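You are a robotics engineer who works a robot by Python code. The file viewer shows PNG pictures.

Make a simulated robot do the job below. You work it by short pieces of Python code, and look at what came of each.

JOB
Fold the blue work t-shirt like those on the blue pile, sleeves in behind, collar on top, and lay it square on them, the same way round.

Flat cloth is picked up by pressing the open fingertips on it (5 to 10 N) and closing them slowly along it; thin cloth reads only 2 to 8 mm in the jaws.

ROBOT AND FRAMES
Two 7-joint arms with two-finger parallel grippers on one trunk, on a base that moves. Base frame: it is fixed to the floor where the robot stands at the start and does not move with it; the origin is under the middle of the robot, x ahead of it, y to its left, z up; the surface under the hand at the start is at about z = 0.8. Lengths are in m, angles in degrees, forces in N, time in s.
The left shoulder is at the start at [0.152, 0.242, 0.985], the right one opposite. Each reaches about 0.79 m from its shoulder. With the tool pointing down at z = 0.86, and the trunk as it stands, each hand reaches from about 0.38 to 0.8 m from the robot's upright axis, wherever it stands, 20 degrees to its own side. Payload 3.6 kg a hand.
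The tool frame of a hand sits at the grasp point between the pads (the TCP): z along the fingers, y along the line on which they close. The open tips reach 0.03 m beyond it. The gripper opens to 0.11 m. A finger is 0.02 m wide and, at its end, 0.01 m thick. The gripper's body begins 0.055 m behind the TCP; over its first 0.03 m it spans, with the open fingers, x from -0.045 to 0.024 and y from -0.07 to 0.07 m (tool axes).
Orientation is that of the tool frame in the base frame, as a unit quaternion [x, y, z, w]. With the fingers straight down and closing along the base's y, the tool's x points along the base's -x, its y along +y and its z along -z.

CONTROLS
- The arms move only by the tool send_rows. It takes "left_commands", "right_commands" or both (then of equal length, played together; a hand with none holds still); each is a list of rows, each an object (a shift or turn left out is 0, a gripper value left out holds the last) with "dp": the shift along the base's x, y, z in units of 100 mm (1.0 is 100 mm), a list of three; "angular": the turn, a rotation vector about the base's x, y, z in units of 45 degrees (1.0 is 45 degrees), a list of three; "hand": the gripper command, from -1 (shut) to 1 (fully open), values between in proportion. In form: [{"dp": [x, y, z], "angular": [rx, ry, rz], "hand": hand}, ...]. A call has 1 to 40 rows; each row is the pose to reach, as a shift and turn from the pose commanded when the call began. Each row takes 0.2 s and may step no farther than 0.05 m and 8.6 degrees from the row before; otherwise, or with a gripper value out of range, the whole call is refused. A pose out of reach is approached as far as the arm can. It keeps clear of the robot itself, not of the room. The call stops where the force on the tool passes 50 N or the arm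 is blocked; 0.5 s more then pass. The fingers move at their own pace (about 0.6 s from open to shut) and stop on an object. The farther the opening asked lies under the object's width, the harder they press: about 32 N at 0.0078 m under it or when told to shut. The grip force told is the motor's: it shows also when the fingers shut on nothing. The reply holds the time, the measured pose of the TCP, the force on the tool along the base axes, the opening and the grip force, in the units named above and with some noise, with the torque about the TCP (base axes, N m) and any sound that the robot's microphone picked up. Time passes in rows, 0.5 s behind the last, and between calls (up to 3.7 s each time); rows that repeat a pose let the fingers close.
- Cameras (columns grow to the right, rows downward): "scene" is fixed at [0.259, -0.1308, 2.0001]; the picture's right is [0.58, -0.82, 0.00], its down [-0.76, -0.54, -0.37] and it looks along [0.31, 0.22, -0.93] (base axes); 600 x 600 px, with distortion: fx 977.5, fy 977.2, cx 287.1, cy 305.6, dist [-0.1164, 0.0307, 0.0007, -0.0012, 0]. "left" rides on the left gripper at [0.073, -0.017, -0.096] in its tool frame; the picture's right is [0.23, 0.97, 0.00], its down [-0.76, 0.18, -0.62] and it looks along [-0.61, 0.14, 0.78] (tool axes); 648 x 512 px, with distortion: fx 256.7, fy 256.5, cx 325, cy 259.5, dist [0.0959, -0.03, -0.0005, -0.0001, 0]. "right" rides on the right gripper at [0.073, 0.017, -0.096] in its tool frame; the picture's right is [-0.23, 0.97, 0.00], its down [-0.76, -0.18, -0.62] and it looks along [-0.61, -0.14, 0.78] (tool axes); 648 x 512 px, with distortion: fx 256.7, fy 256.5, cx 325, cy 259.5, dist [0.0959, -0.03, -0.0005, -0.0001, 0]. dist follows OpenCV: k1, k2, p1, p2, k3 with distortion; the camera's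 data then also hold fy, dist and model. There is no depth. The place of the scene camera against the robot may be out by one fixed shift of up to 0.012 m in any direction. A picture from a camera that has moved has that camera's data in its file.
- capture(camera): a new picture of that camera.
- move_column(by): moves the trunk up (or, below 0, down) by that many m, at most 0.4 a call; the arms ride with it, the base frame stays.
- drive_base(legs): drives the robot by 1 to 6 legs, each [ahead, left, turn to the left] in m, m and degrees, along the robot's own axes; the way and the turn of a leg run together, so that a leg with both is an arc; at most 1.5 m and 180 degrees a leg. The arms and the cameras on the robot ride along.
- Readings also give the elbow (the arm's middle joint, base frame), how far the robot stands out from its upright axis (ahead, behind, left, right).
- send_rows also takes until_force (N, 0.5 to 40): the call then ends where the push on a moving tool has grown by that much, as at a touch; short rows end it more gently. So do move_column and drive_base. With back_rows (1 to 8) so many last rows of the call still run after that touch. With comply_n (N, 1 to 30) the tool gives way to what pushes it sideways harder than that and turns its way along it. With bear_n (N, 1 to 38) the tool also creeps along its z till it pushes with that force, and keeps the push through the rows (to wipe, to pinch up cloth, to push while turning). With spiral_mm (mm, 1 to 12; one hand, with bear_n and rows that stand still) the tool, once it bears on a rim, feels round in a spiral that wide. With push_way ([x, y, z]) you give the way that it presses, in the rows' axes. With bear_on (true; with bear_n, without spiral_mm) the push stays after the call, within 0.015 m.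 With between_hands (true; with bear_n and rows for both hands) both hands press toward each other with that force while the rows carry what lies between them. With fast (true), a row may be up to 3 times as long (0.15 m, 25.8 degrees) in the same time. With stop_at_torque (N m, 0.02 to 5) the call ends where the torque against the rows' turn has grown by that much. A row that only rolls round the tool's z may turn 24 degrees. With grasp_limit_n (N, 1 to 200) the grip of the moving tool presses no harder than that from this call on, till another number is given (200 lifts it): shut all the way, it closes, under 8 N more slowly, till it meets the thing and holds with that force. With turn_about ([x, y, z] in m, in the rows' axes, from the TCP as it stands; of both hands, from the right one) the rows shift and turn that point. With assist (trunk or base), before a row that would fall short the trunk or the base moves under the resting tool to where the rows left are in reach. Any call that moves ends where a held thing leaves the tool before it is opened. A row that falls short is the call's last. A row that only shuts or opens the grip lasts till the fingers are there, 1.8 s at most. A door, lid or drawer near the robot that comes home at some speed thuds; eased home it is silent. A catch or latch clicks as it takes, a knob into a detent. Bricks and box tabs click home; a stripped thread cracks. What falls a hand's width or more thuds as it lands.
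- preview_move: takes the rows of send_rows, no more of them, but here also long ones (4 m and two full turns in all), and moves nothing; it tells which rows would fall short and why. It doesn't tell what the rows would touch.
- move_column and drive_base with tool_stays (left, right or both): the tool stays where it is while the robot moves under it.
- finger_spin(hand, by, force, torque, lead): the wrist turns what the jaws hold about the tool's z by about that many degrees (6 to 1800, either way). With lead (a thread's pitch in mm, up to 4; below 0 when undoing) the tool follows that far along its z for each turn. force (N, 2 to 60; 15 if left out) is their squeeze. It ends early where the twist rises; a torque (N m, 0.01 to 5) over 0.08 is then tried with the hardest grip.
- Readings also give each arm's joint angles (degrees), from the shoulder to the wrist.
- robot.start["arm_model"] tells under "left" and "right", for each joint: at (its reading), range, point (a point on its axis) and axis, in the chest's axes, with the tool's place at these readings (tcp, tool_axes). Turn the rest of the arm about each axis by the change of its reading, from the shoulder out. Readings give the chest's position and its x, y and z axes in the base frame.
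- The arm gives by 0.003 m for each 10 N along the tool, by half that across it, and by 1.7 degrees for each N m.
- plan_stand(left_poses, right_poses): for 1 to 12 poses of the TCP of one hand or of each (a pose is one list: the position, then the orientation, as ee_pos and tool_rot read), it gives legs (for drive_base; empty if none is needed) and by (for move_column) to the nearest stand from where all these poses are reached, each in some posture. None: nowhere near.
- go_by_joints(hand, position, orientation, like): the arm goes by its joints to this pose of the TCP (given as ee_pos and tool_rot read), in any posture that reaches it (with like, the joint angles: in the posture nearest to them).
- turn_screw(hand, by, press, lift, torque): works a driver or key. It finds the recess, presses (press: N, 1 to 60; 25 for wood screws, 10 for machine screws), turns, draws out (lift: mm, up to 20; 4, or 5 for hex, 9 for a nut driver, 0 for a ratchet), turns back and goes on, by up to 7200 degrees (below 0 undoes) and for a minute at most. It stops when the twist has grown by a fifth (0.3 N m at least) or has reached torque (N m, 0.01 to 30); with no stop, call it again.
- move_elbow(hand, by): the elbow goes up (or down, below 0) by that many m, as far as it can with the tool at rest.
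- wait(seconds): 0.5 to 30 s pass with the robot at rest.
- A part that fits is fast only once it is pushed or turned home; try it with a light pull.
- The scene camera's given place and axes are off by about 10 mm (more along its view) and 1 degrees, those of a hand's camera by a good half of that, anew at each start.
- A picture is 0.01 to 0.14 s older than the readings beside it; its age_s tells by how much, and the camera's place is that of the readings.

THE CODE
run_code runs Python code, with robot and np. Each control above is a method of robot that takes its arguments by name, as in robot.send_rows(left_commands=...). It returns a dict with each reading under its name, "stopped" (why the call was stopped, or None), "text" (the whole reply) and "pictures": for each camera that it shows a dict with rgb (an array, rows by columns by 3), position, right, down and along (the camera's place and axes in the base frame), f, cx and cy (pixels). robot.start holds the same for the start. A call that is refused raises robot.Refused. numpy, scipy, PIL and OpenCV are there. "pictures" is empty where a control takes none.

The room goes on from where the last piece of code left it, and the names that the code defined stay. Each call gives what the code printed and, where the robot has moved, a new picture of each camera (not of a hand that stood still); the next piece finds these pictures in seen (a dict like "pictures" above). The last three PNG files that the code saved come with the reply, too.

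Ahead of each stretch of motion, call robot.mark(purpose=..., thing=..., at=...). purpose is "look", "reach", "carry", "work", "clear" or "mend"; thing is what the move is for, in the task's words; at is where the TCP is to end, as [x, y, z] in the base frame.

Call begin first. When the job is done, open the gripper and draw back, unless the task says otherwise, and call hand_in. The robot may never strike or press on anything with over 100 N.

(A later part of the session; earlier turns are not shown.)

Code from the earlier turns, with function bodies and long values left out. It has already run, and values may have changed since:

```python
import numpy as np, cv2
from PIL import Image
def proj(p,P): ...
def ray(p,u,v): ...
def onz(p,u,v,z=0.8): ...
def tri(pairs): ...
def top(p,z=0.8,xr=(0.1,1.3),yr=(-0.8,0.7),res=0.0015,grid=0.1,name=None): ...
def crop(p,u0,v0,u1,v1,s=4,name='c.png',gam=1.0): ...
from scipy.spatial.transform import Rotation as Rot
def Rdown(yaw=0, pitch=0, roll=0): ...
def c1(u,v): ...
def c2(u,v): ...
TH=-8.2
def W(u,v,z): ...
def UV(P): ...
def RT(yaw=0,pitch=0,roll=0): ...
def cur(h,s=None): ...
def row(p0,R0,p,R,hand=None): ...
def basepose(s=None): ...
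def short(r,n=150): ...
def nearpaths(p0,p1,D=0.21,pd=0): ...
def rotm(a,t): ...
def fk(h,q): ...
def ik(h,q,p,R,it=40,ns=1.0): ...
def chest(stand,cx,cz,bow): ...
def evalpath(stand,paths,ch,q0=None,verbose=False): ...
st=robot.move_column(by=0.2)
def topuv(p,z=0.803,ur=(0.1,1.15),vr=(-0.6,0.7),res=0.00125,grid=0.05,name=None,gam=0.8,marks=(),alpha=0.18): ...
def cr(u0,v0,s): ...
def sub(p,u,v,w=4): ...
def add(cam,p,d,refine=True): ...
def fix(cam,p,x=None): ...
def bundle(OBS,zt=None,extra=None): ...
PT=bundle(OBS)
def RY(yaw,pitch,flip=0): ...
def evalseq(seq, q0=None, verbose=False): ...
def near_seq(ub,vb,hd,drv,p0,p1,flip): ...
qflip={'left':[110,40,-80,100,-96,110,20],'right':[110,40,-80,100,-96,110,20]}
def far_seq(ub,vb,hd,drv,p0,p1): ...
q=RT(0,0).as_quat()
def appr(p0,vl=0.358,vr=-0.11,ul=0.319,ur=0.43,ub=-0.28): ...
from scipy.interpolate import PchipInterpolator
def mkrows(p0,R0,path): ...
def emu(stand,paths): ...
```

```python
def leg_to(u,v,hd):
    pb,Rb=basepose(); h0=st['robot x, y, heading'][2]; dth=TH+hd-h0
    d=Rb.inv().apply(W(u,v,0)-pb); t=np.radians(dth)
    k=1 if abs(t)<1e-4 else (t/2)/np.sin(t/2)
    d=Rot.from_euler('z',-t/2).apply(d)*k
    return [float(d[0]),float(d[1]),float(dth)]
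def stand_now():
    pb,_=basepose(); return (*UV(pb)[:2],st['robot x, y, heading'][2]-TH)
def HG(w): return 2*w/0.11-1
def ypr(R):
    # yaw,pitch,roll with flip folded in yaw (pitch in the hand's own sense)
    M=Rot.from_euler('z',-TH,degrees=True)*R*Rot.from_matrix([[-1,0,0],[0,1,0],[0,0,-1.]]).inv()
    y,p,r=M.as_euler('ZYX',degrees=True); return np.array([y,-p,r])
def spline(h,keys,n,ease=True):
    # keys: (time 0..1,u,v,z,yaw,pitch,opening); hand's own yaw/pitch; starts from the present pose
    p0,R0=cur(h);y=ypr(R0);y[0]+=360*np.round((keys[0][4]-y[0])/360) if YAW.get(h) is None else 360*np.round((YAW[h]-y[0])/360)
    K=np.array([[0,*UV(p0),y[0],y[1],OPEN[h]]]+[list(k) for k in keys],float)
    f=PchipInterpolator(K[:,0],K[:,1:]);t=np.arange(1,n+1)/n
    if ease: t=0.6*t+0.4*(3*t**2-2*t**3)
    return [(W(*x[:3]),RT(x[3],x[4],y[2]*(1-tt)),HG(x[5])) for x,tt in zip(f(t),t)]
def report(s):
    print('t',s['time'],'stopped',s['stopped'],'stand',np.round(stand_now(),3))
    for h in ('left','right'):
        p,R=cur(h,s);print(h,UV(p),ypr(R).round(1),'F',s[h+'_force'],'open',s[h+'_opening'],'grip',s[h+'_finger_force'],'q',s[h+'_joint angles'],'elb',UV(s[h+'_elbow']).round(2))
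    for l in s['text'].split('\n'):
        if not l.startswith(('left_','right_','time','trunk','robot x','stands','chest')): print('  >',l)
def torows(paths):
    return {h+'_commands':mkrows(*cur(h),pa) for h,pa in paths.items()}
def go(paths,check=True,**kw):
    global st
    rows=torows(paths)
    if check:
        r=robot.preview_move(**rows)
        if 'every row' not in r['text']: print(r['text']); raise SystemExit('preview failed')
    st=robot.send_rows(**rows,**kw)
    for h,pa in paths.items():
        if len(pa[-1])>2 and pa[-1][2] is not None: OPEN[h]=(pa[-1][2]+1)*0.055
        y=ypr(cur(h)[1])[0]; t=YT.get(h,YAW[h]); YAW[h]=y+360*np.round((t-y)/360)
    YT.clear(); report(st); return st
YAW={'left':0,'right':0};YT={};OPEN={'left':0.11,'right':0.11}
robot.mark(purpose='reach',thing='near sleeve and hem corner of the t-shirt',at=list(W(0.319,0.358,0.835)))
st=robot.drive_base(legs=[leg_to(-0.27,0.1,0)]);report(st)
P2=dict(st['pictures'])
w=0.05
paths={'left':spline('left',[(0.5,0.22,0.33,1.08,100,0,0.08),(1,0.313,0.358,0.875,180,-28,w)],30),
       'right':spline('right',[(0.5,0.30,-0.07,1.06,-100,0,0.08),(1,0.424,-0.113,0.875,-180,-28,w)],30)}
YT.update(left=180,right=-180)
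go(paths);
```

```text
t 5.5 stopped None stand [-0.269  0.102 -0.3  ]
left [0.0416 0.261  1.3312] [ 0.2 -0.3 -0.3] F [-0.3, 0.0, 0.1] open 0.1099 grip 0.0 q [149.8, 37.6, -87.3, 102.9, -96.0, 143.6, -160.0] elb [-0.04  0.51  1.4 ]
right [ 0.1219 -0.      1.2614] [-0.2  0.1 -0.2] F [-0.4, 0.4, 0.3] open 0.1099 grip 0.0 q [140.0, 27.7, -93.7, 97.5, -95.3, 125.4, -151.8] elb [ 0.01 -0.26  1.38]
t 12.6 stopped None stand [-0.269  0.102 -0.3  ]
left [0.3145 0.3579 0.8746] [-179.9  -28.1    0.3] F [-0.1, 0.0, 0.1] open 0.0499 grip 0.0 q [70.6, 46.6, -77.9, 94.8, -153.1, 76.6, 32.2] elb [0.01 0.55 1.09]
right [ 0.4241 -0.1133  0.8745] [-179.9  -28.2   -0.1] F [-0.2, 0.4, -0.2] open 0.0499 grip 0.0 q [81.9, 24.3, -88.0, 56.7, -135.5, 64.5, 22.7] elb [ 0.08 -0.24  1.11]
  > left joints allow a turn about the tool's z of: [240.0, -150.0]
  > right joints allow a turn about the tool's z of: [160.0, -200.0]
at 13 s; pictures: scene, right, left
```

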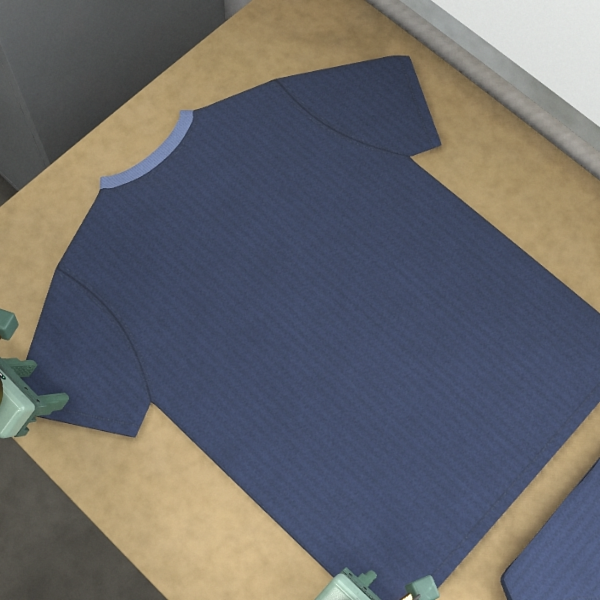

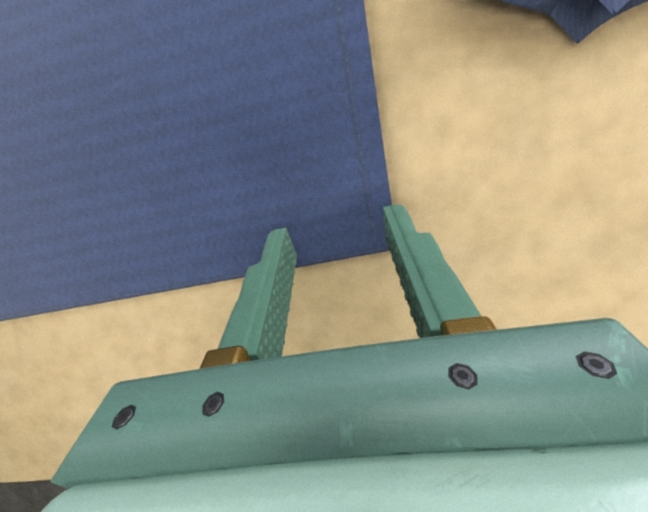

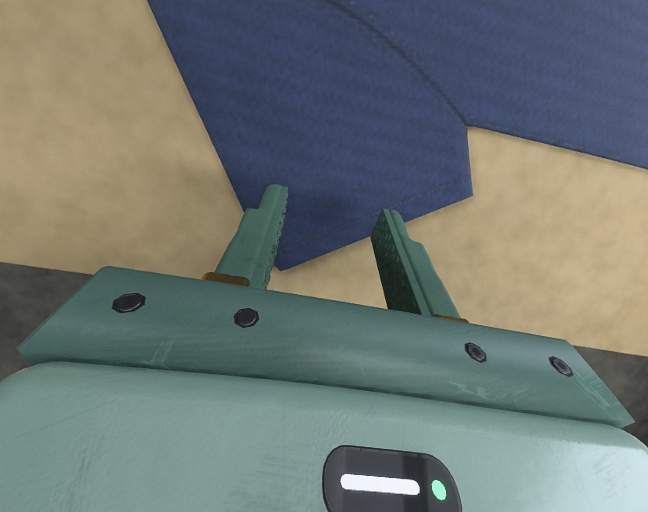

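```python
P3=dict(seen)
def foot(h,w=None,s=None):
    p,R=cur(h,s);w=w or OPEN[h]
    return [UV(p+R.apply([x,sg*y,0.03]))[:2] for sg in (1,-1) for y in (w/2,w/2+0.01) for x in (-0.01,0.01)]
a1=topuv(fix('left',P3['left']),z=0.805,ur=(0.24,0.48),vr=(0.22,0.48),res=0.0005,grid=0.02,marks=foot('left'))
a2=topuv(fix('right',P3['right']),z=0.805,ur=(0.34,0.58),vr=(-0.24,0.02),res=0.0005,grid=0.02,marks=foot('right'))
Image.fromarray(np.hstack([a1,a2])).save('t1.png')
for h in ('left','right'):
    p,R=cur(h);print(h,[proj(fix(h,P3[h]),p+R.apply([x,sg*0.025,0.03])).round(1) for sg in (1,-1) for x in (-0.01,0.01)])
```

```text
left [array([361. , 238.6]), array([372.2, 209.7]), array([278.9, 222.4]), array([282.9, 190.5])]
right [array([375. , 234.6]), array([370.8, 202.5]), array([290.3, 250.5]), array([278.9, 221.6])]
at 13 s; pictures: t1.png
```

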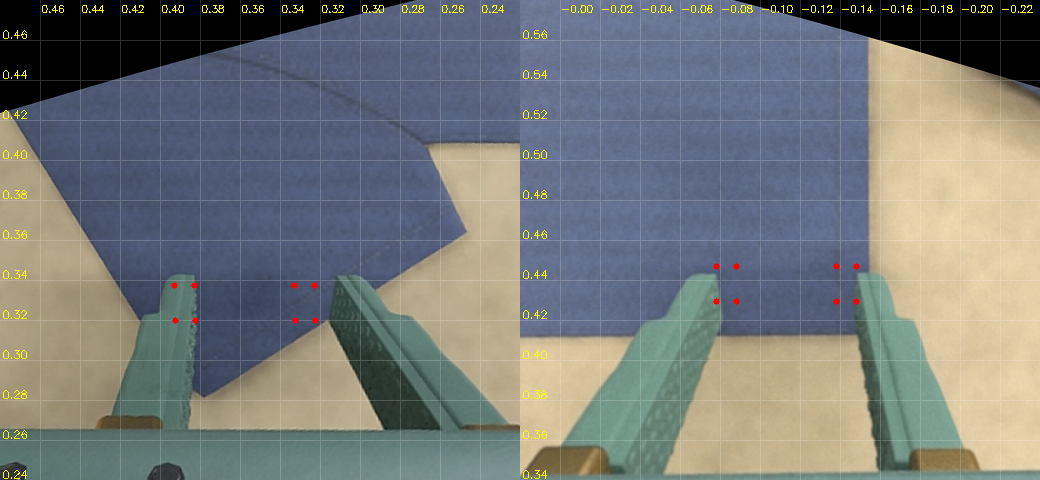

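```python
def lin(h,d,n,w=None,hold=0):
    p,R=cur(h);w0=OPEN[h];w=w0 if w is None else w
    pa=[(p+W(*d)*(i+1)/n,R,HG(w0+(w-w0)*(i+1)/n)) for i in range(n)]
    return pa+[pa[-1]]*hold
def two(dl,dr,n,w=None,hold=0): return {'left':lin('left',dl,n,w,hold),'right':lin('right',dr,n,w,hold)}
def cat(a,b):
    return {h:a[h]+b[h] for h in a}
pa={}
for h,dv in (('left',0.007),('right',0.004)):
    p,R=cur(h); pa[h]=[(p+W(0,dv*min(1,(i+1)/3),-0.008*(i+1)),R,HG(0.05)) for i in range(6)]
go(pa,until_force=3);
```

```text
t 15.1 stopped stopped in row 6 (right hand): the force on the tool changed by as much as was asked; the commanded pose now lies on the row's line, as far along as the tool got stand [-0.269  0.102 -0.3  ]
left [0.3135 0.3655 0.8349] [-180.   -28.1    0.4] F [0.0, 0.0, -0.2] open 0.0499 grip 0.1 q [66.1, 45.5, -77.7, 90.6, -154.2, 70.8, 33.2] elb [0.01 0.55 1.07]
right [ 0.4242 -0.1092  0.8367] [180.  -28.3  -0.2] F [0.3, -0.2, 0.5] open 0.0499 grip 0.0 q [78.1, 21.0, -87.4, 50.4, -135.5, 59.5, 22.7] elb [ 0.08 -0.22  1.09]
  > left joints allow a turn about the tool's z of: [250.0, -150.0]
  > right joints allow a turn about the tool's z of: [160.0, -200.0]
  > stopped in row 6 (right hand): the force on the tool changed by as much as was asked; the commanded pose now lies on the row's line, as far along as the tool got
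at 15 s; pictures: scene, right, left
```

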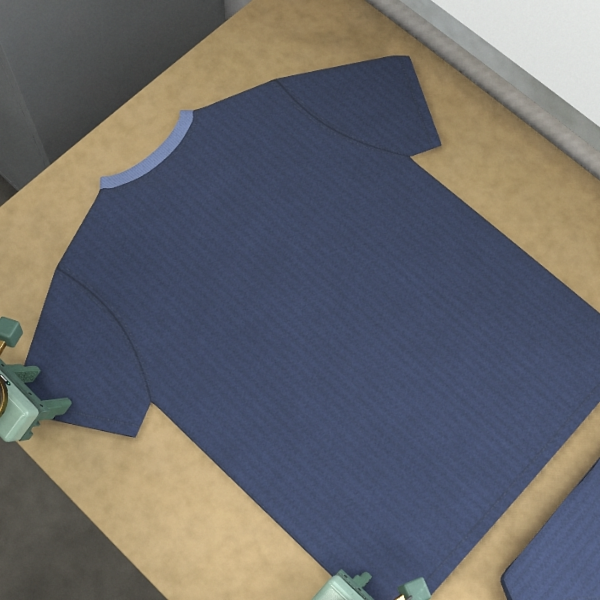

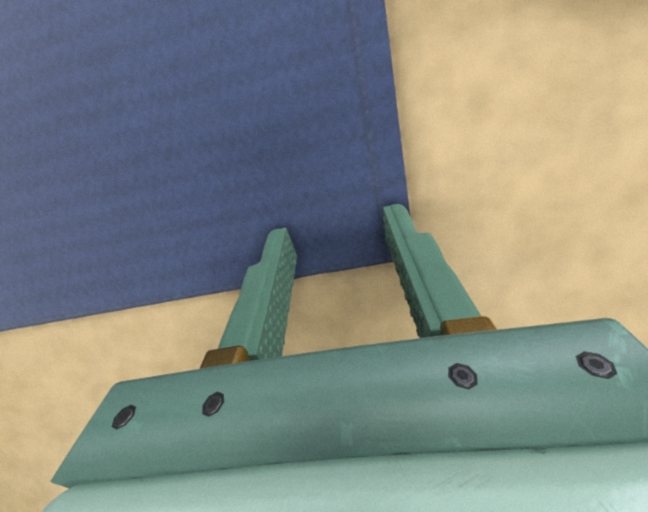

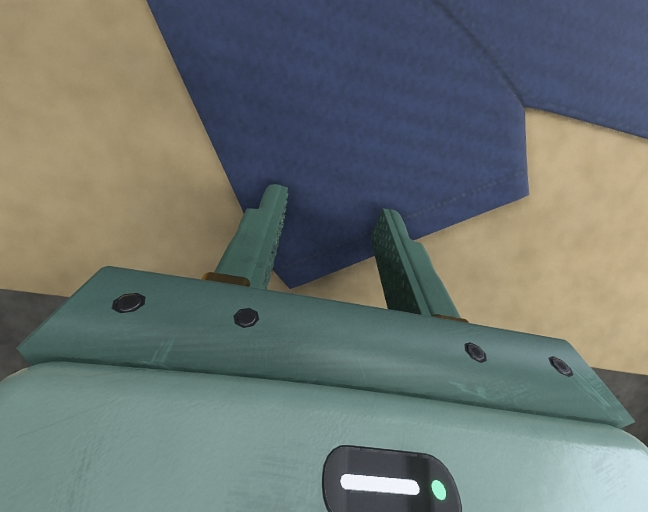

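```python
def pinch(dl,dr,F=7,n=10,pre=5,post=2):
    pa={}
    for h,d in (('left',dl),('right',dr)):
        if d is None: continue
        p,R=cur(h); pa[h]=[(p,R,HG(OPEN[h]))]*pre+lin(h,d,n,0.0,post)
    return go(pa,bear_n=F,push_way=[0,0,-1])
pinch((0.012,-0.004,0),(0,0.02,0));
```

```text
t 18.7 stopped None stand [-0.269  0.102 -0.3  ]
left [0.3242 0.3608 0.8274] [179.9 -28.3   0. ] F [-1.0, 0.4, 6.1] open 0.0035 grip 32.3 q [65.9, 42.9, -77.6, 86.6, -154.2, 69.6, 32.5] elb [0.01 0.54 1.06]
right [ 0.4241 -0.0899  0.836 ] [-179.7  -28.3    0.3] F [-0.5, -1.8, 8.1] open 0.0053 grip 6.0 q [78.2, 18.3, -88.0, 49.1, -136.8, 60.2, 24.3] elb [ 0.08 -0.21  1.09]
  > left joints allow a turn about the tool's z of: [250.0, -150.0]
  > right joints allow a turn about the tool's z of: [160.0, -200.0]
at 19 s; pictures: scene, right, left
```

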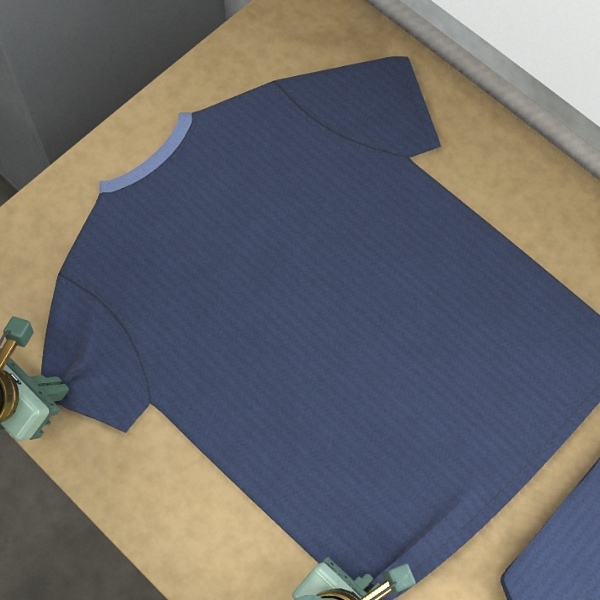

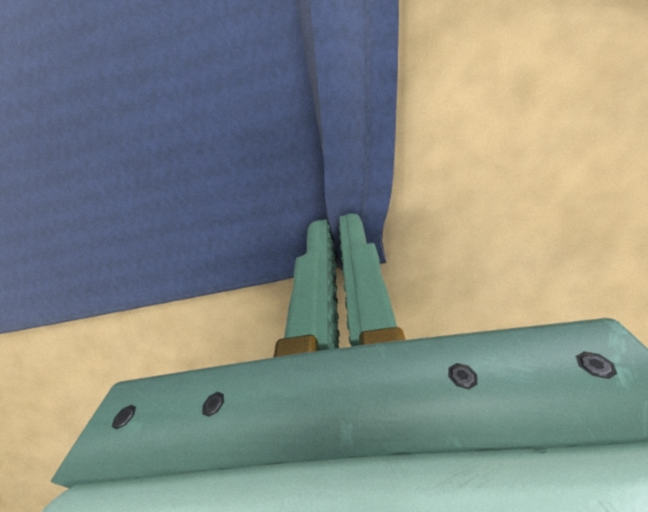

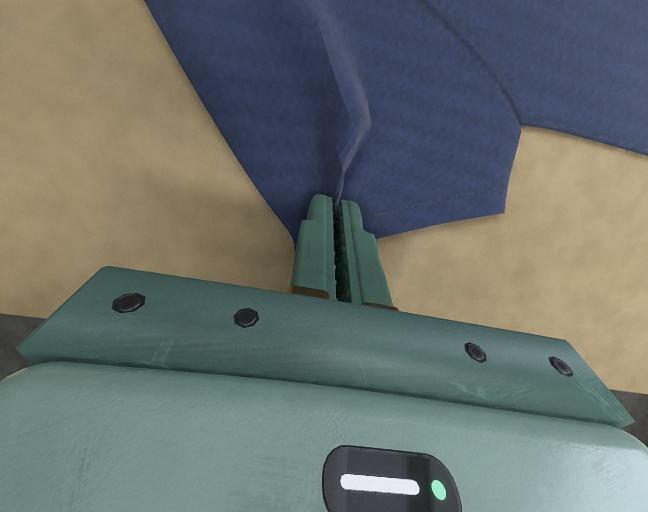

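```python
robot.mark(purpose='work',thing='draw the t-shirt nearer by its near side',at=list(W(0.115,0.361,0.88)))
paths={'left':spline('left',[(0.2,0.31,0.361,0.862,180,-22,0),(1,0.115,0.361,0.882,180,0,0)],16),
       'right':spline('right',[(0.2,0.418,-0.09,0.866,-180,-22,0),(1,0.225,-0.09,0.882,-180,0,0)],16)}
go(paths);
```

```text
t 22.4 stopped None stand [-0.269  0.102 -0.3  ]
left [0.1166 0.3607 0.8788] [-179.7    0.4   -0.1] F [0.4, -0.6, -0.1] open 0.0035 grip 31.9 q [71.4, 60.5, -82.8, 122.6, -140.7, 100.8, 31.8] elb [-0.04  0.6   1.11]
right [ 0.2255 -0.0901  0.8775] [179.6   0.2  -0.1] F [0.2, 0.4, -0.2] open 0.0051 grip 5.5 q [85.8, 38.9, -94.8, 95.4, -128.9, 93.9, 30.0] elb [ 0.05 -0.31  1.13]
  > left joints allow a turn about the tool's z of: [220.0, -160.0]
  > right joints allow a turn about the tool's z of: [160.0, -210.0]
at 22 s; pictures: scene, right, left
```

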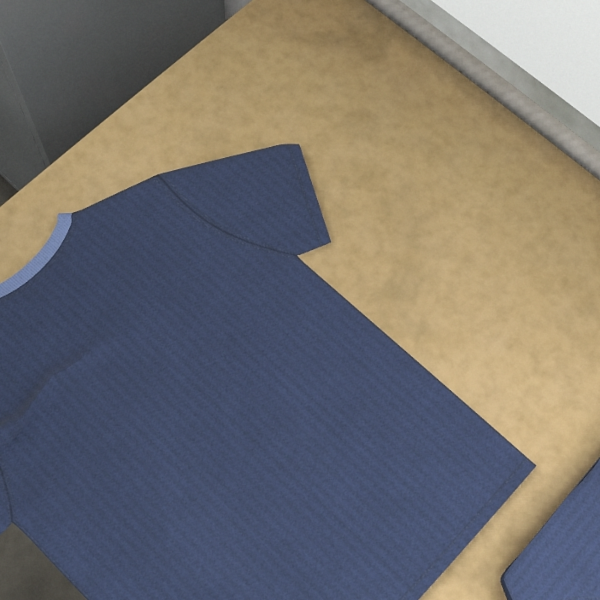

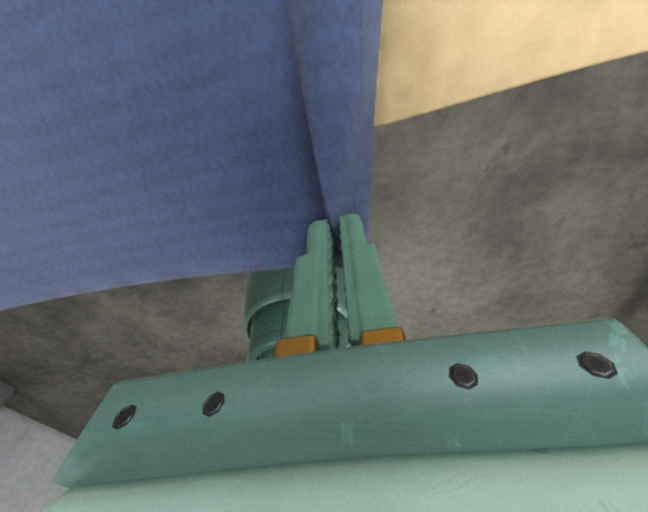

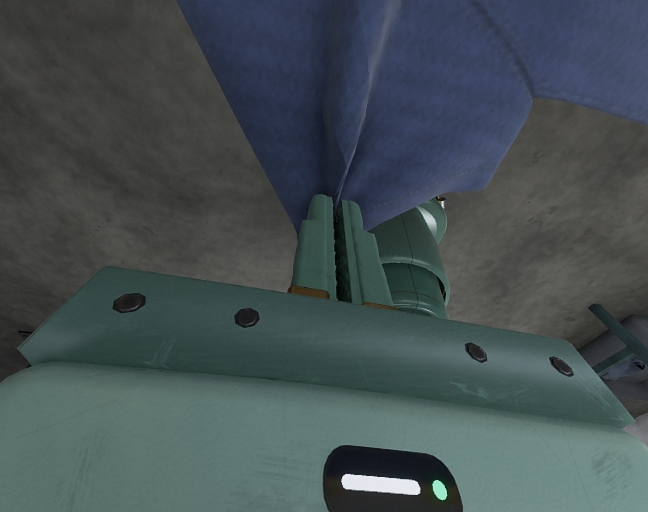

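```python
P4=dict(seen);s4=fix('scene',P4['scene'])
for k,uv in dict(hem_f=(536,465),armpit_f=(297,255),cuffl_f=(330,242),cuffu_f=(300,145),col_f=(59,213)).items():
    uv=sub(P4['scene'],*uv);print(k,np.round(uv,1),UV(onz(s4,*uv,0.805)),'was',UV(PT[k]))
print(UV(onz(s4,421,599,0.805)))
topuv(s4,z=0.805,ur=(0.1,0.95),vr=(-0.3,0.7),res=0.001,name='t1.png');
```

```text
hem_f [535.1 465.4] [ 0.687  -0.1428  0.805 ] was [ 0.908  -0.1495  0.8049]
armpit_f [296.3 255.2] [0.6855 0.271  0.805 ] was [0.9077 0.2641 0.8048]
cuffl_f [330.  241.2] [0.7324 0.2528 0.805 ] was [0.9539 0.2453 0.805 ]
cuffu_f [298.4 144.5] [0.8116 0.3882 0.805 ] was [1.036  0.3777 0.8048]
col_f [ 57.5 213.5] [0.5019 0.5493 0.805 ] was [0.7337 0.5503 0.8049]
[ 0.4663 -0.1467  0.805 ]
at 22 s; pictures: t1.png
```

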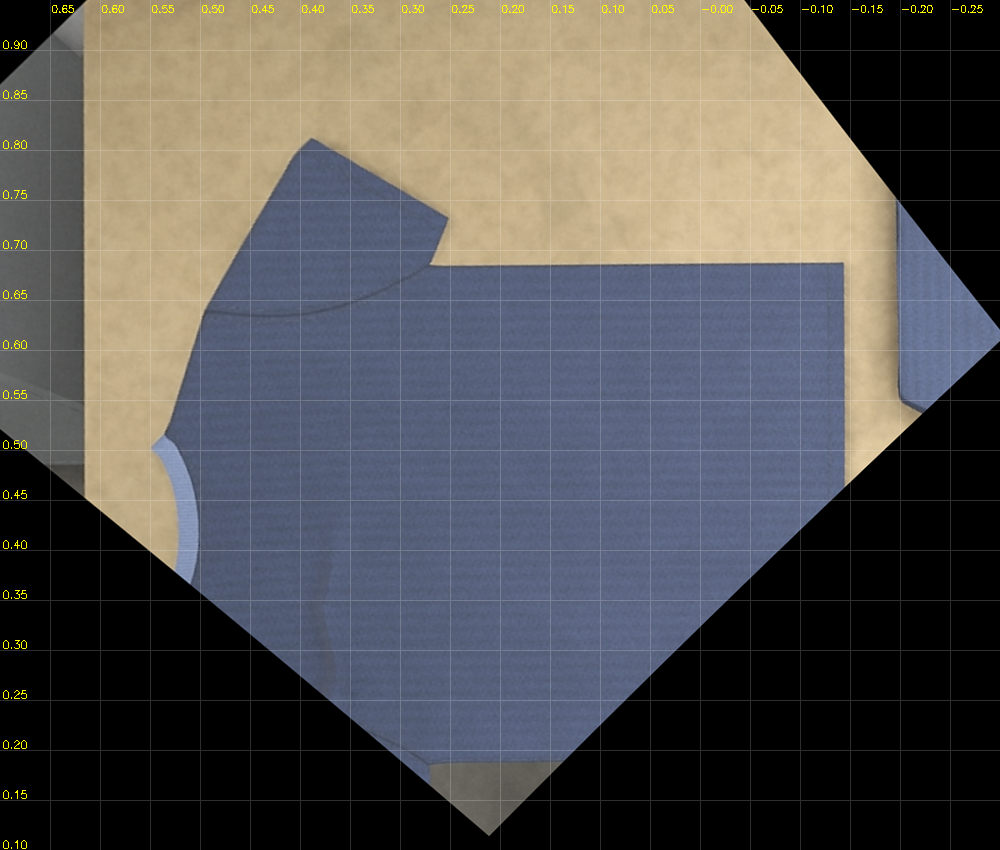

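```python
r=emu((-0.05,0.1,0),{'left':[(W(0.41,0.35,0.965),RT(180,15)),(W(0.485,0.358,0.845),RT(180,42))],'right':[(W(0.3,-0.087,0.895),RT(180,20)),(W(0.383,-0.087,0.85),RT(180,42))]})
print(r['text'])
assert 'every row' in r['text']
robot.mark(purpose='work',thing='fold the near side and sleeve over the back',at=list(W(0.485,0.358,0.845)))
paths={'left':spline('left',[(0.5,0.145,0.353,0.928,180,8,0),(1,0.195,0.347,0.962,180,18,0)],7),
       'right':spline('right',[(0.5,0.258,-0.088,0.893,-180,10,0),(1,0.305,-0.086,0.897,-180,22,0)],7)}
go(paths)
st=robot.drive_base(legs=[[0.21,0,0]],tool_stays='right');report(st)
```

```text
left hand would fall short: row 2 (row 2: the arm is stretched; short by 0.019 m and 4.0 degrees; the last pose is in reach with the trunk moved by -0.15 m; with assist the robot looks for a place from which the rows are in reach)
Traceback (most recent call last):
  File "code24", line 4, in <module>
    assert 'every row' in r['text']
           ^^^^^^^^^^^^^^^^^^^^^^^^
AssertionError
at 23 s; pictures: scene
```

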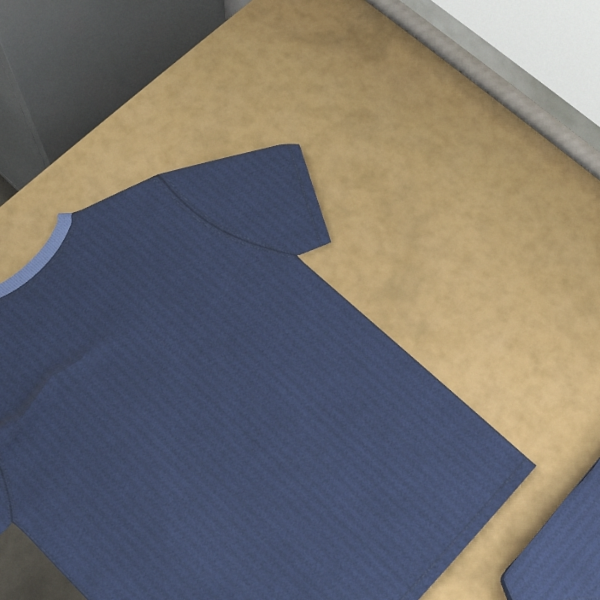

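```python
r=emu((-0.01,0.1,0),{'left':[(W(0.425,0.35,0.945),RT(180,15)),(W(0.495,0.358,0.845),RT(180,42))],'right':[(W(0.305,-0.087,0.895),RT(180,22)),(W(0.383,-0.087,0.85),RT(180,42))]})
print(r['text'])
assert 'every row' in r['text']
robot.mark(purpose='work',thing='fold the near side and sleeve over the back',at=list(W(0.485,0.358,0.845)))
paths={'left':spline('left',[(0.5,0.137,0.353,0.915,180,8,0),(1,0.17,0.347,0.945,180,18,0)],7),
       'right':spline('right',[(0.5,0.258,-0.088,0.893,-180,10,0),(1,0.305,-0.086,0.897,-180,22,0)],7)}
go(paths)
st=robot.drive_base(legs=[[0.26,0,0]],tool_stays='right');report(st)
```

```text
every row is in reach
t 25.4 stopped None stand [-0.269  0.102 -0.3  ]
left [0.1696 0.3473 0.9451] [179.7  18.    0.2] F [0.2, -0.3, -0.4] open 0.0035 grip 31.9 q [86.6, 47.9, -85.5, 99.5, -125.9, 121.5, 10.3] elb [0.03 0.56 1.15]
right [ 0.3043 -0.085   0.8969] [-179.9   22.2   -0.1] F [-0.5, 0.3, 0.2] open 0.0051 grip 5.8 q [90.7, 10.0, -104.3, 33.1, -112.2, 118.0, -17.9] elb [ 0.11 -0.17  1.14]
  > left joints allow a turn about the tool's z of: [190.0, -180.0]
  > right joints allow a turn about the tool's z of: [190.0, -150.0]
t 31.3 stopped None stand [-0.011  0.099 -0.1  ]
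left [0.433  0.3446 0.9444] [179.5  18.    0.2] F [0.0, -0.2, -0.1] open 0.0035 grip 32.4 q [86.5, 47.8, -85.6, 99.4, -125.9, 121.5, 10.3] elb [0.29 0.55 1.14]
right [ 0.3061 -0.0867  0.8974] [-180.    22.1   -0. ] F [-0.1, -0.2, 0.5] open 0.0051 grip 5.8 q [83.4, 47.9, -96.1, 122.1, -119.6, 105.3, 40.3] elb [ 0.28 -0.35  1.13]
at 31 s; pictures: scene, right, left
```

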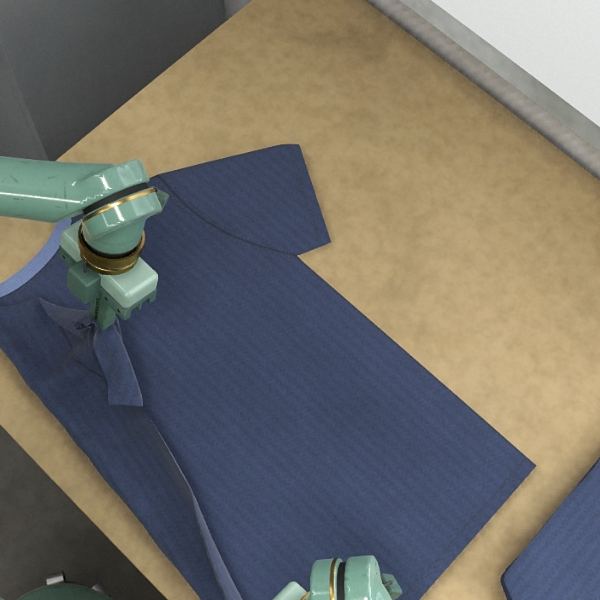

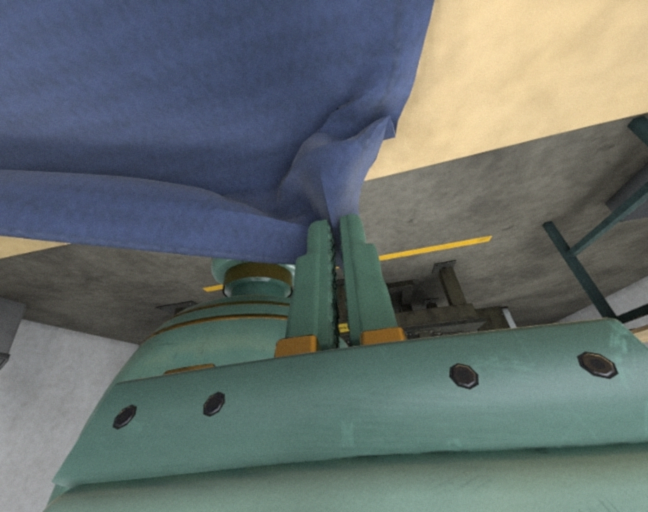

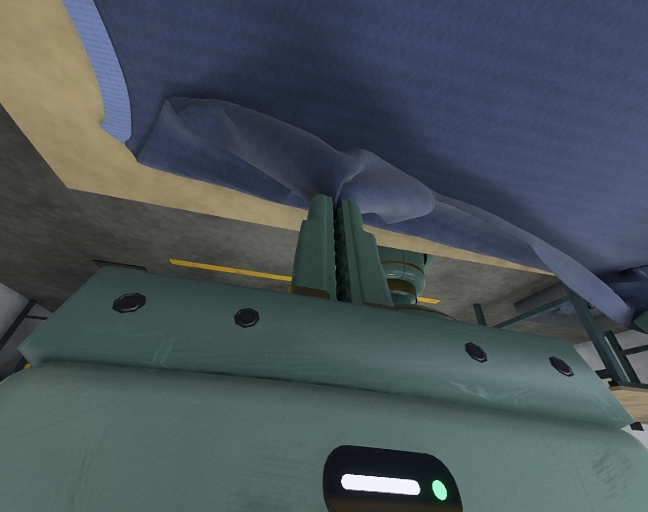

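```python
P5=dict(seen)
topuv(fix('scene',P5['scene']),z=0.808,ur=(0.2,0.85),vr=(-0.2,0.62),res=0.0008,name='t1.png');
topuv(fix('left',P5['left']),z=0.808,ur=(0.2,0.6),vr=(-0.2,0.62),res=0.0008,name='t2.png');
topuv(fix('right',P5['right']),z=0.808,ur=(0.2,0.6),vr=(-0.25,0.2),res=0.0008,name='t3.png');
```

```text
at 31 s; pictures: t1.png, t2.png, t3.png
```

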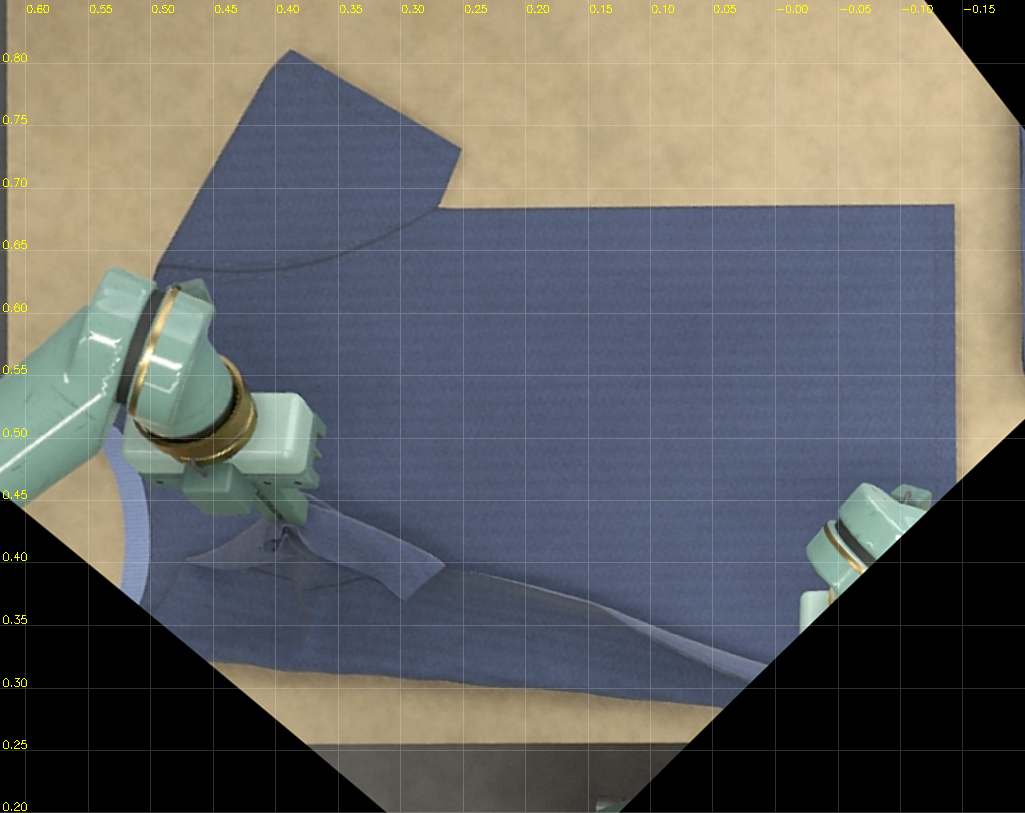

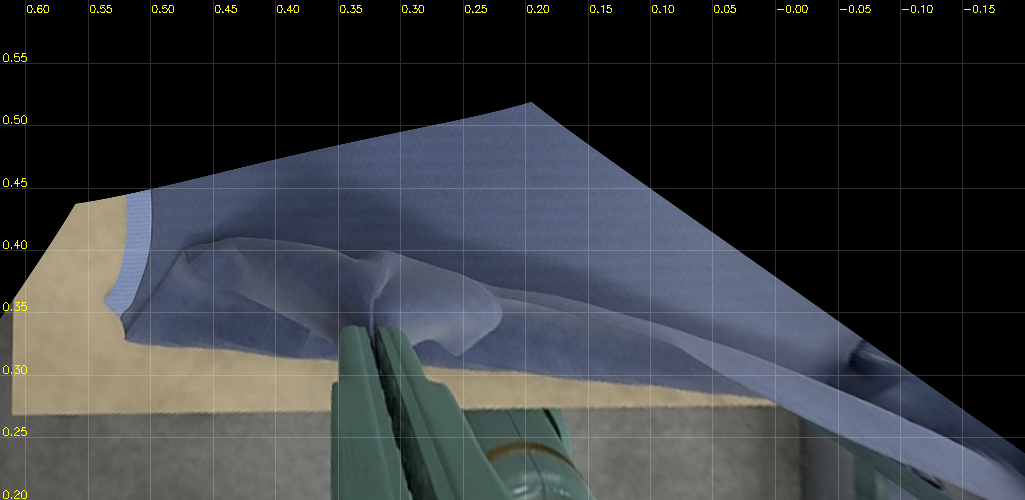

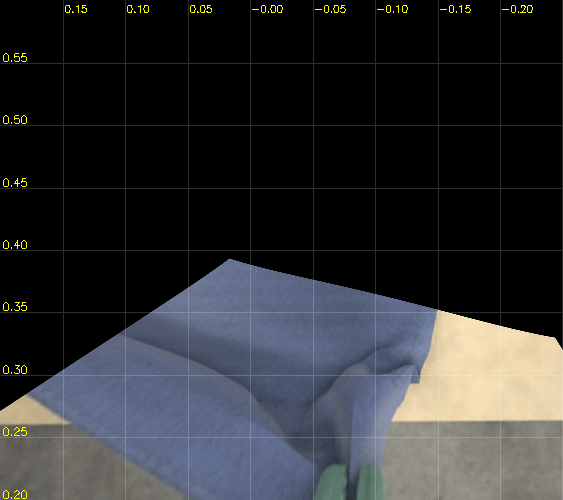

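```python
robot.mark(purpose='mend',thing='near fold line at the shoulder',at=list(W(0.232,0.355,0.945)))
paths={'left':spline('left',[(0.55,0.32,0.35,1.008,180,18,0),(1,0.232,0.357,0.945,180,18,0)],12)}
go(paths);P6=dict(st['pictures'])
```

```text
left hand would fall short: row 12 (row 12: joint 4 at its end (1 is at the shoulder); short by 0.01 m and 0.0 degrees; the last pose is in reach with the trunk moved by 0.05 m; with assist the robot looks for a place from which the rows are in reach)
Traceback (most recent call last):
  File "code27", line 4, in <module>
    go(paths);P6=dict(st['pictures'])
    ~~^^^^^^^
  File "code18", line 35, in go
    if 'every row' not in r['text']: print(r['text']); raise SystemExit('preview failed')
                                                       ^^^^^^^^^^^^^^^^^^^^^^^^^^^^^^^^^^
SystemExit: preview failed
at 32 s; pictures: scene
```

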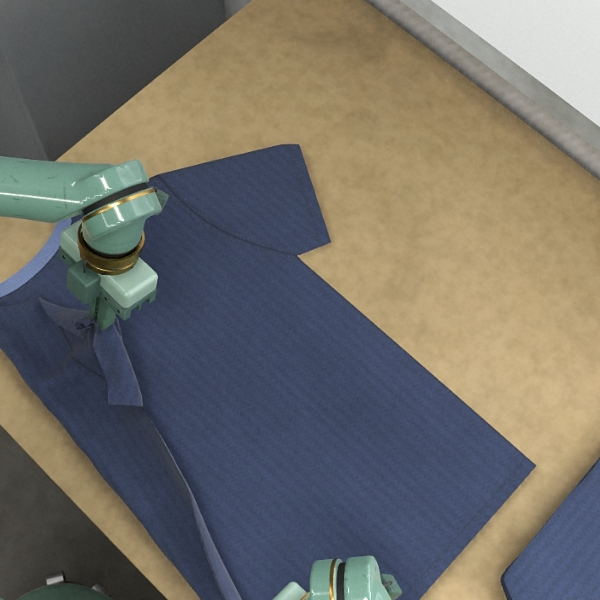

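```python
paths={'left':spline('left',[(0.55,0.322,0.35,1.006,180,24,0),(1,0.238,0.357,0.943,180,30,0)],12)}
go(paths);P6=dict(st['pictures'])
```

```text
t 35.6 stopped None stand [-0.011  0.099 -0.1  ]
left [0.2375 0.356  0.9428] [-180.    29.9   -0.1] F [-0.1, 0.0, 0.0] open 0.0035 grip 31.7 q [75.2, 66.2, -83.0, 135.6, -119.3, 119.9, 29.9] elb [0.21 0.62 1.13]
right [ 0.3058 -0.0866  0.8977] [-180.    22.    -0.1] F [-0.4, 0.0, 0.4] open 0.0051 grip 6.8 q [83.4, 47.9, -96.1, 122.1, -119.5, 105.3, 40.3] elb [ 0.28 -0.35  1.13]
  > left joints allow a turn about the tool's z of: [200.0, -170.0]
at 36 s; pictures: scene, left
```

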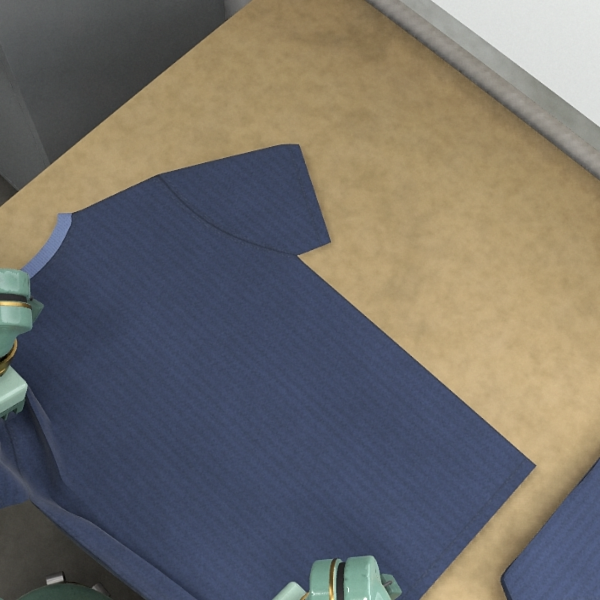

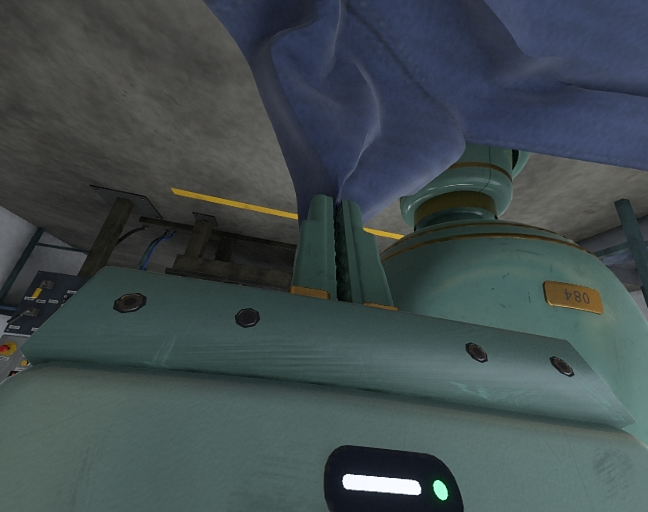

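```python
topuv(fix('scene',P6['scene']),z=0.808,ur=(0.1,0.6),vr=(-0.2,0.62),res=0.0008,name='t1.png',gam=0.6);
crop(P6['left'],150,0,648,260,2,'c1.png',0.7)
r=robot.capture(camera='right');crop(r['pictures']['right'],0,0,648,360,2,'c2.png',0.7)
```

```text
Traceback (most recent call last):
  File "code29", line 2, in <module>
    topuv(fix('scene',P6['scene']),z=0.808,ur=(0.1,0.6),vr=(-0.2,0.62),res=0.0008,name='t1.png',gam=0.6);
                      ~~^^^^^^^^^
KeyError: 'scene'
at 36 s; pictures: none, as the robot has not moved
```

```python
def snap():
    return {c:robot.capture(camera=c)['pictures'][c] for c in ('scene','left','right')}
P6=snap()
topuv(fix('scene',P6['scene']),z=0.808,ur=(0.1,0.6),vr=(-0.2,0.62),res=0.0008,name='t1.png',gam=0.6);
crop(P6['left'],150,0,648,260,2,'c1.png',0.7)
crop(P6['right'],0,0,648,360,2,'c2.png',0.7)
```

```text
at 36 s; pictures: t1.png, c1.png, c2.png
```

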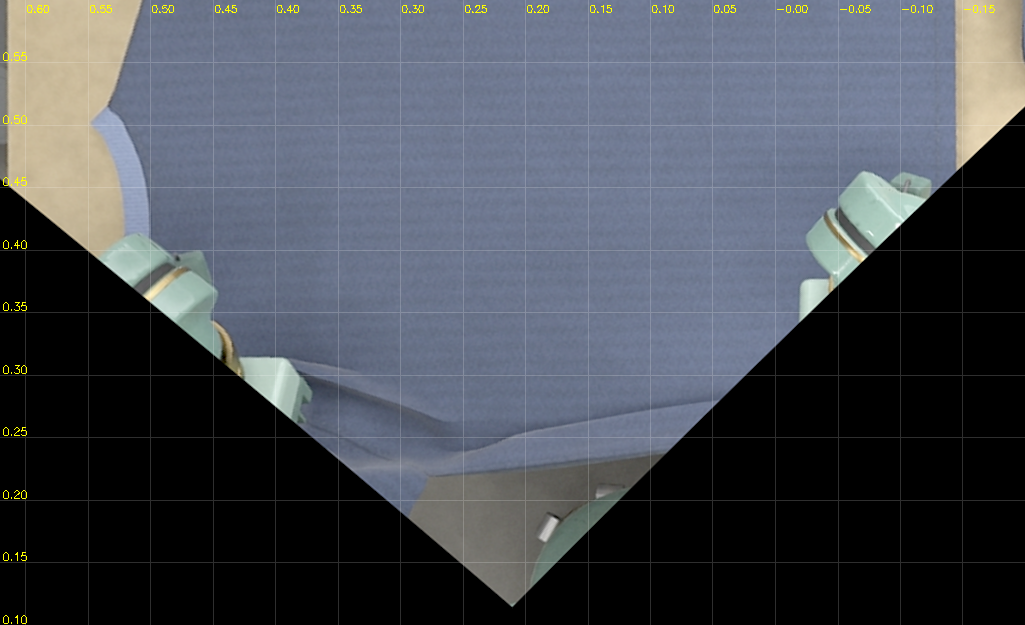

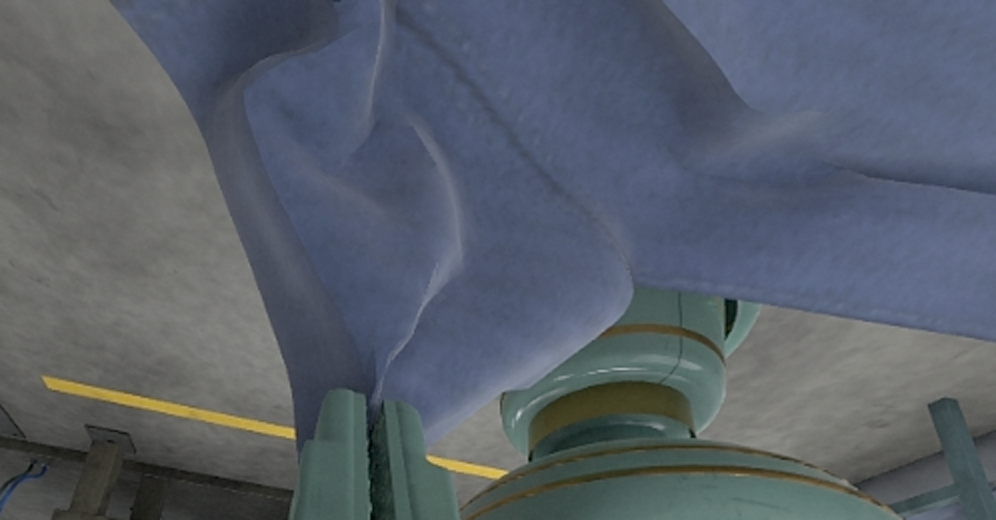

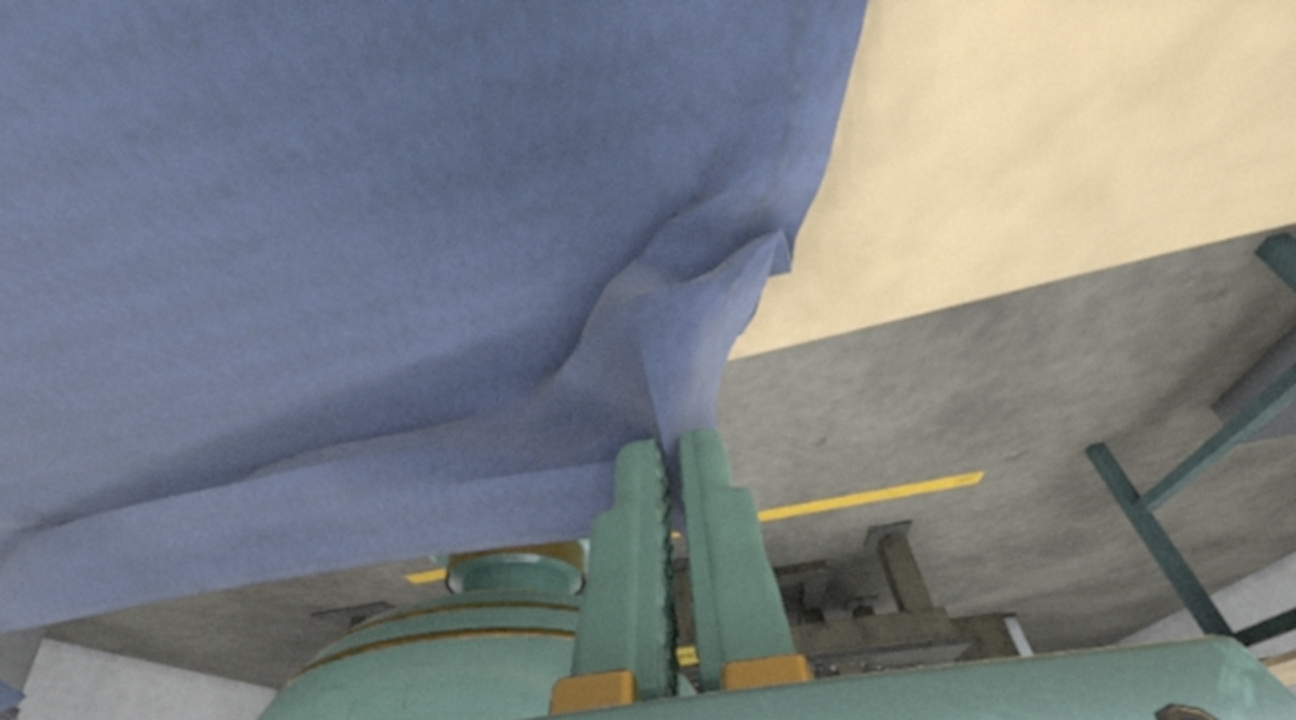

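```python
robot.mark(purpose='work',thing='fold the near side and sleeve over the back',at=list(W(0.445,0.37,0.865)))
paths={'left':spline('left',[(0.45,0.33,0.362,0.915,180,36,0),(1,0.445,0.37,0.865,180,42,0)],12),
       'right':spline('right',[(0.45,0.342,-0.084,0.876,-180,33,0),(1,0.373,-0.082,0.856,-180,42,0)],12)}
go(paths);P7=snap()
topuv(fix('scene',P7['scene']),z=0.81,ur=(0.2,0.6),vr=(-0.2,0.62),res=0.0008,name='t1.png',gam=0.7);
```

```text
t 39.1 stopped None stand [-0.011  0.099 -0.1  ]
left [0.4455 0.3709 0.8655] [-179.8   42.2    0. ] F [-0.2, -0.2, 0.0] open 0.0035 grip 31.7 q [84.1, 33.0, -101.2, 62.9, -118.8, 131.7, -17.7] elb [0.33 0.49 1.12]
right [ 0.3736 -0.0821  0.8556] [179.9  42.    0.1] F [-1.1, -0.4, 0.5] open 0.0051 grip 5.7 q [82.7, 32.2, -102.4, 84.4, -107.1, 116.1, 11.6] elb [ 0.33 -0.28  1.11]
  > left joints allow a turn about the tool's z of: [150.0, -210.0]
  > right joints allow a turn about the tool's z of: [190.0, -180.0]
at 39 s; pictures: scene, right, left, t1.png
```

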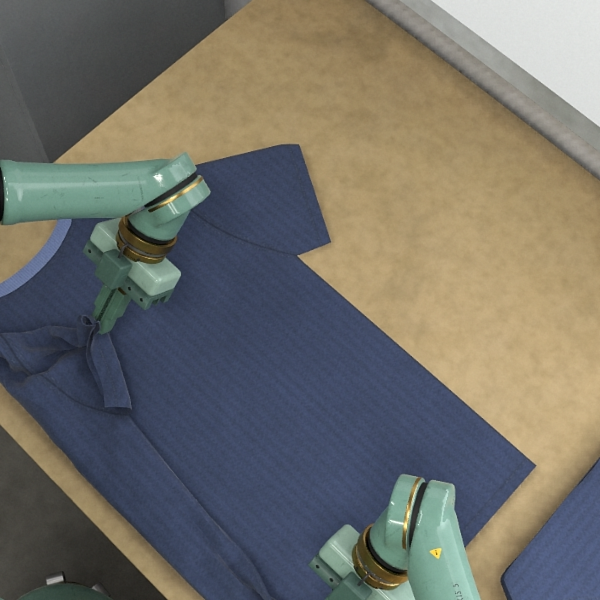

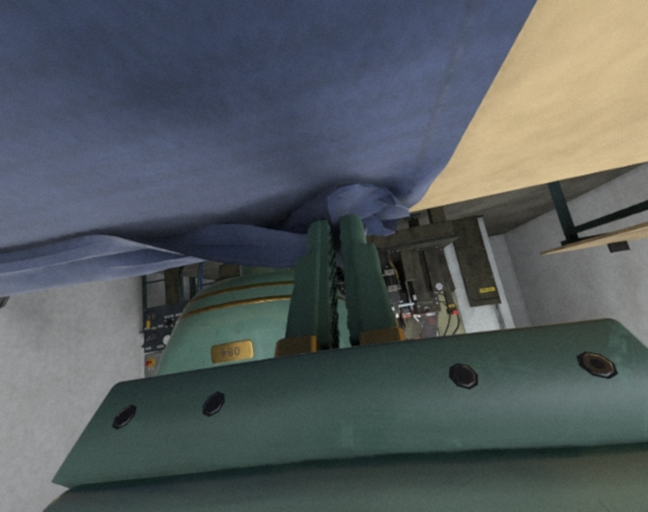

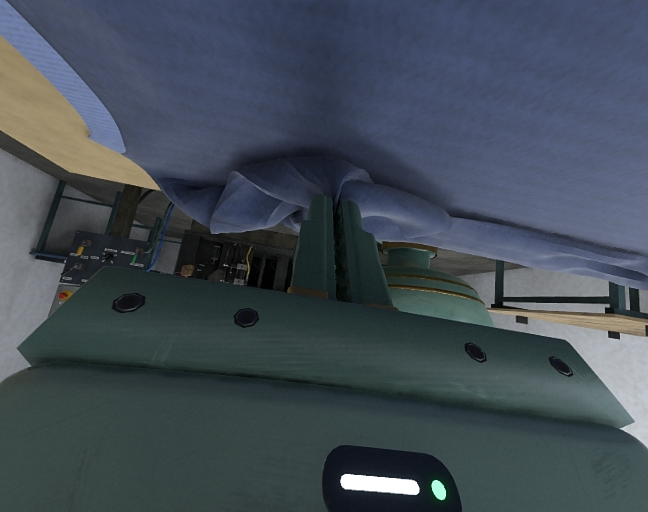

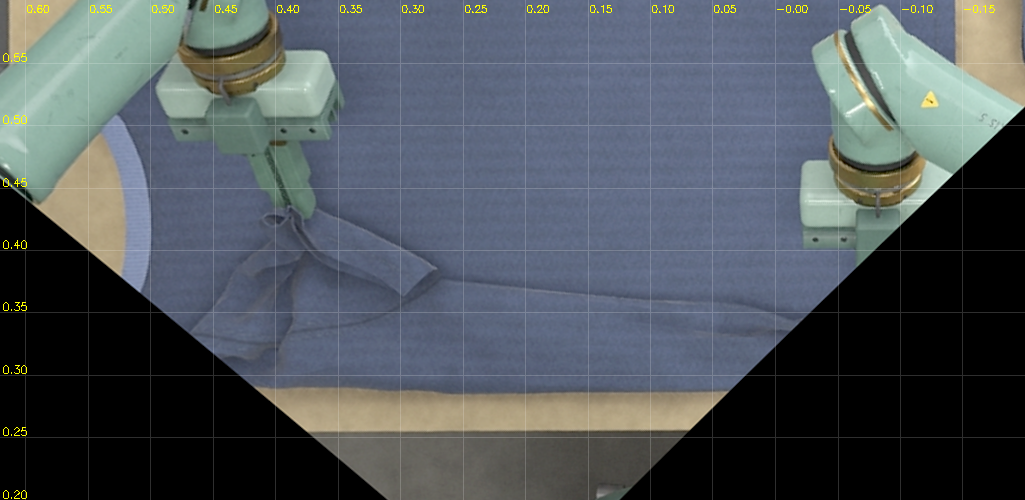

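```python
paths={'left':spline('left',[(1,0.478,0.372,0.842,180,44,0)],4),
       'right':spline('right',[(1,0.403,-0.084,0.849,-180,44,0)],4)}
go(paths);P8=snap()
topuv(fix('scene',P8['scene']),z=0.81,ur=(0.2,0.6),vr=(-0.2,0.62),res=0.0008,name='t1.png',gam=0.7);
```

```text
t 40.8 stopped None stand [-0.011  0.099 -0.1  ]
left [0.4777 0.3721 0.8423] [-179.9   43.9   -0.1] F [-0.4, -0.1, 0.0] open 0.0035 grip 31.7 q [82.7, 20.8, -107.8, 38.2, -118.2, 135.2, -33.7] elb [0.35 0.43 1.1 ]
right [ 0.4021 -0.0841  0.8498] [180.   44.1  -0.1] F [-1.2, -0.3, 0.5] open 0.0051 grip 6.0 q [83.7, 27.0, -105.2, 72.3, -105.8, 119.9, 2.2] elb [ 0.34 -0.26  1.11]
  > left joints allow a turn about the tool's z of: [140.0, -220.0]
  > right joints allow a turn about the tool's z of: [190.0, -170.0]
at 41 s; pictures: scene, right, left, t1.png
```

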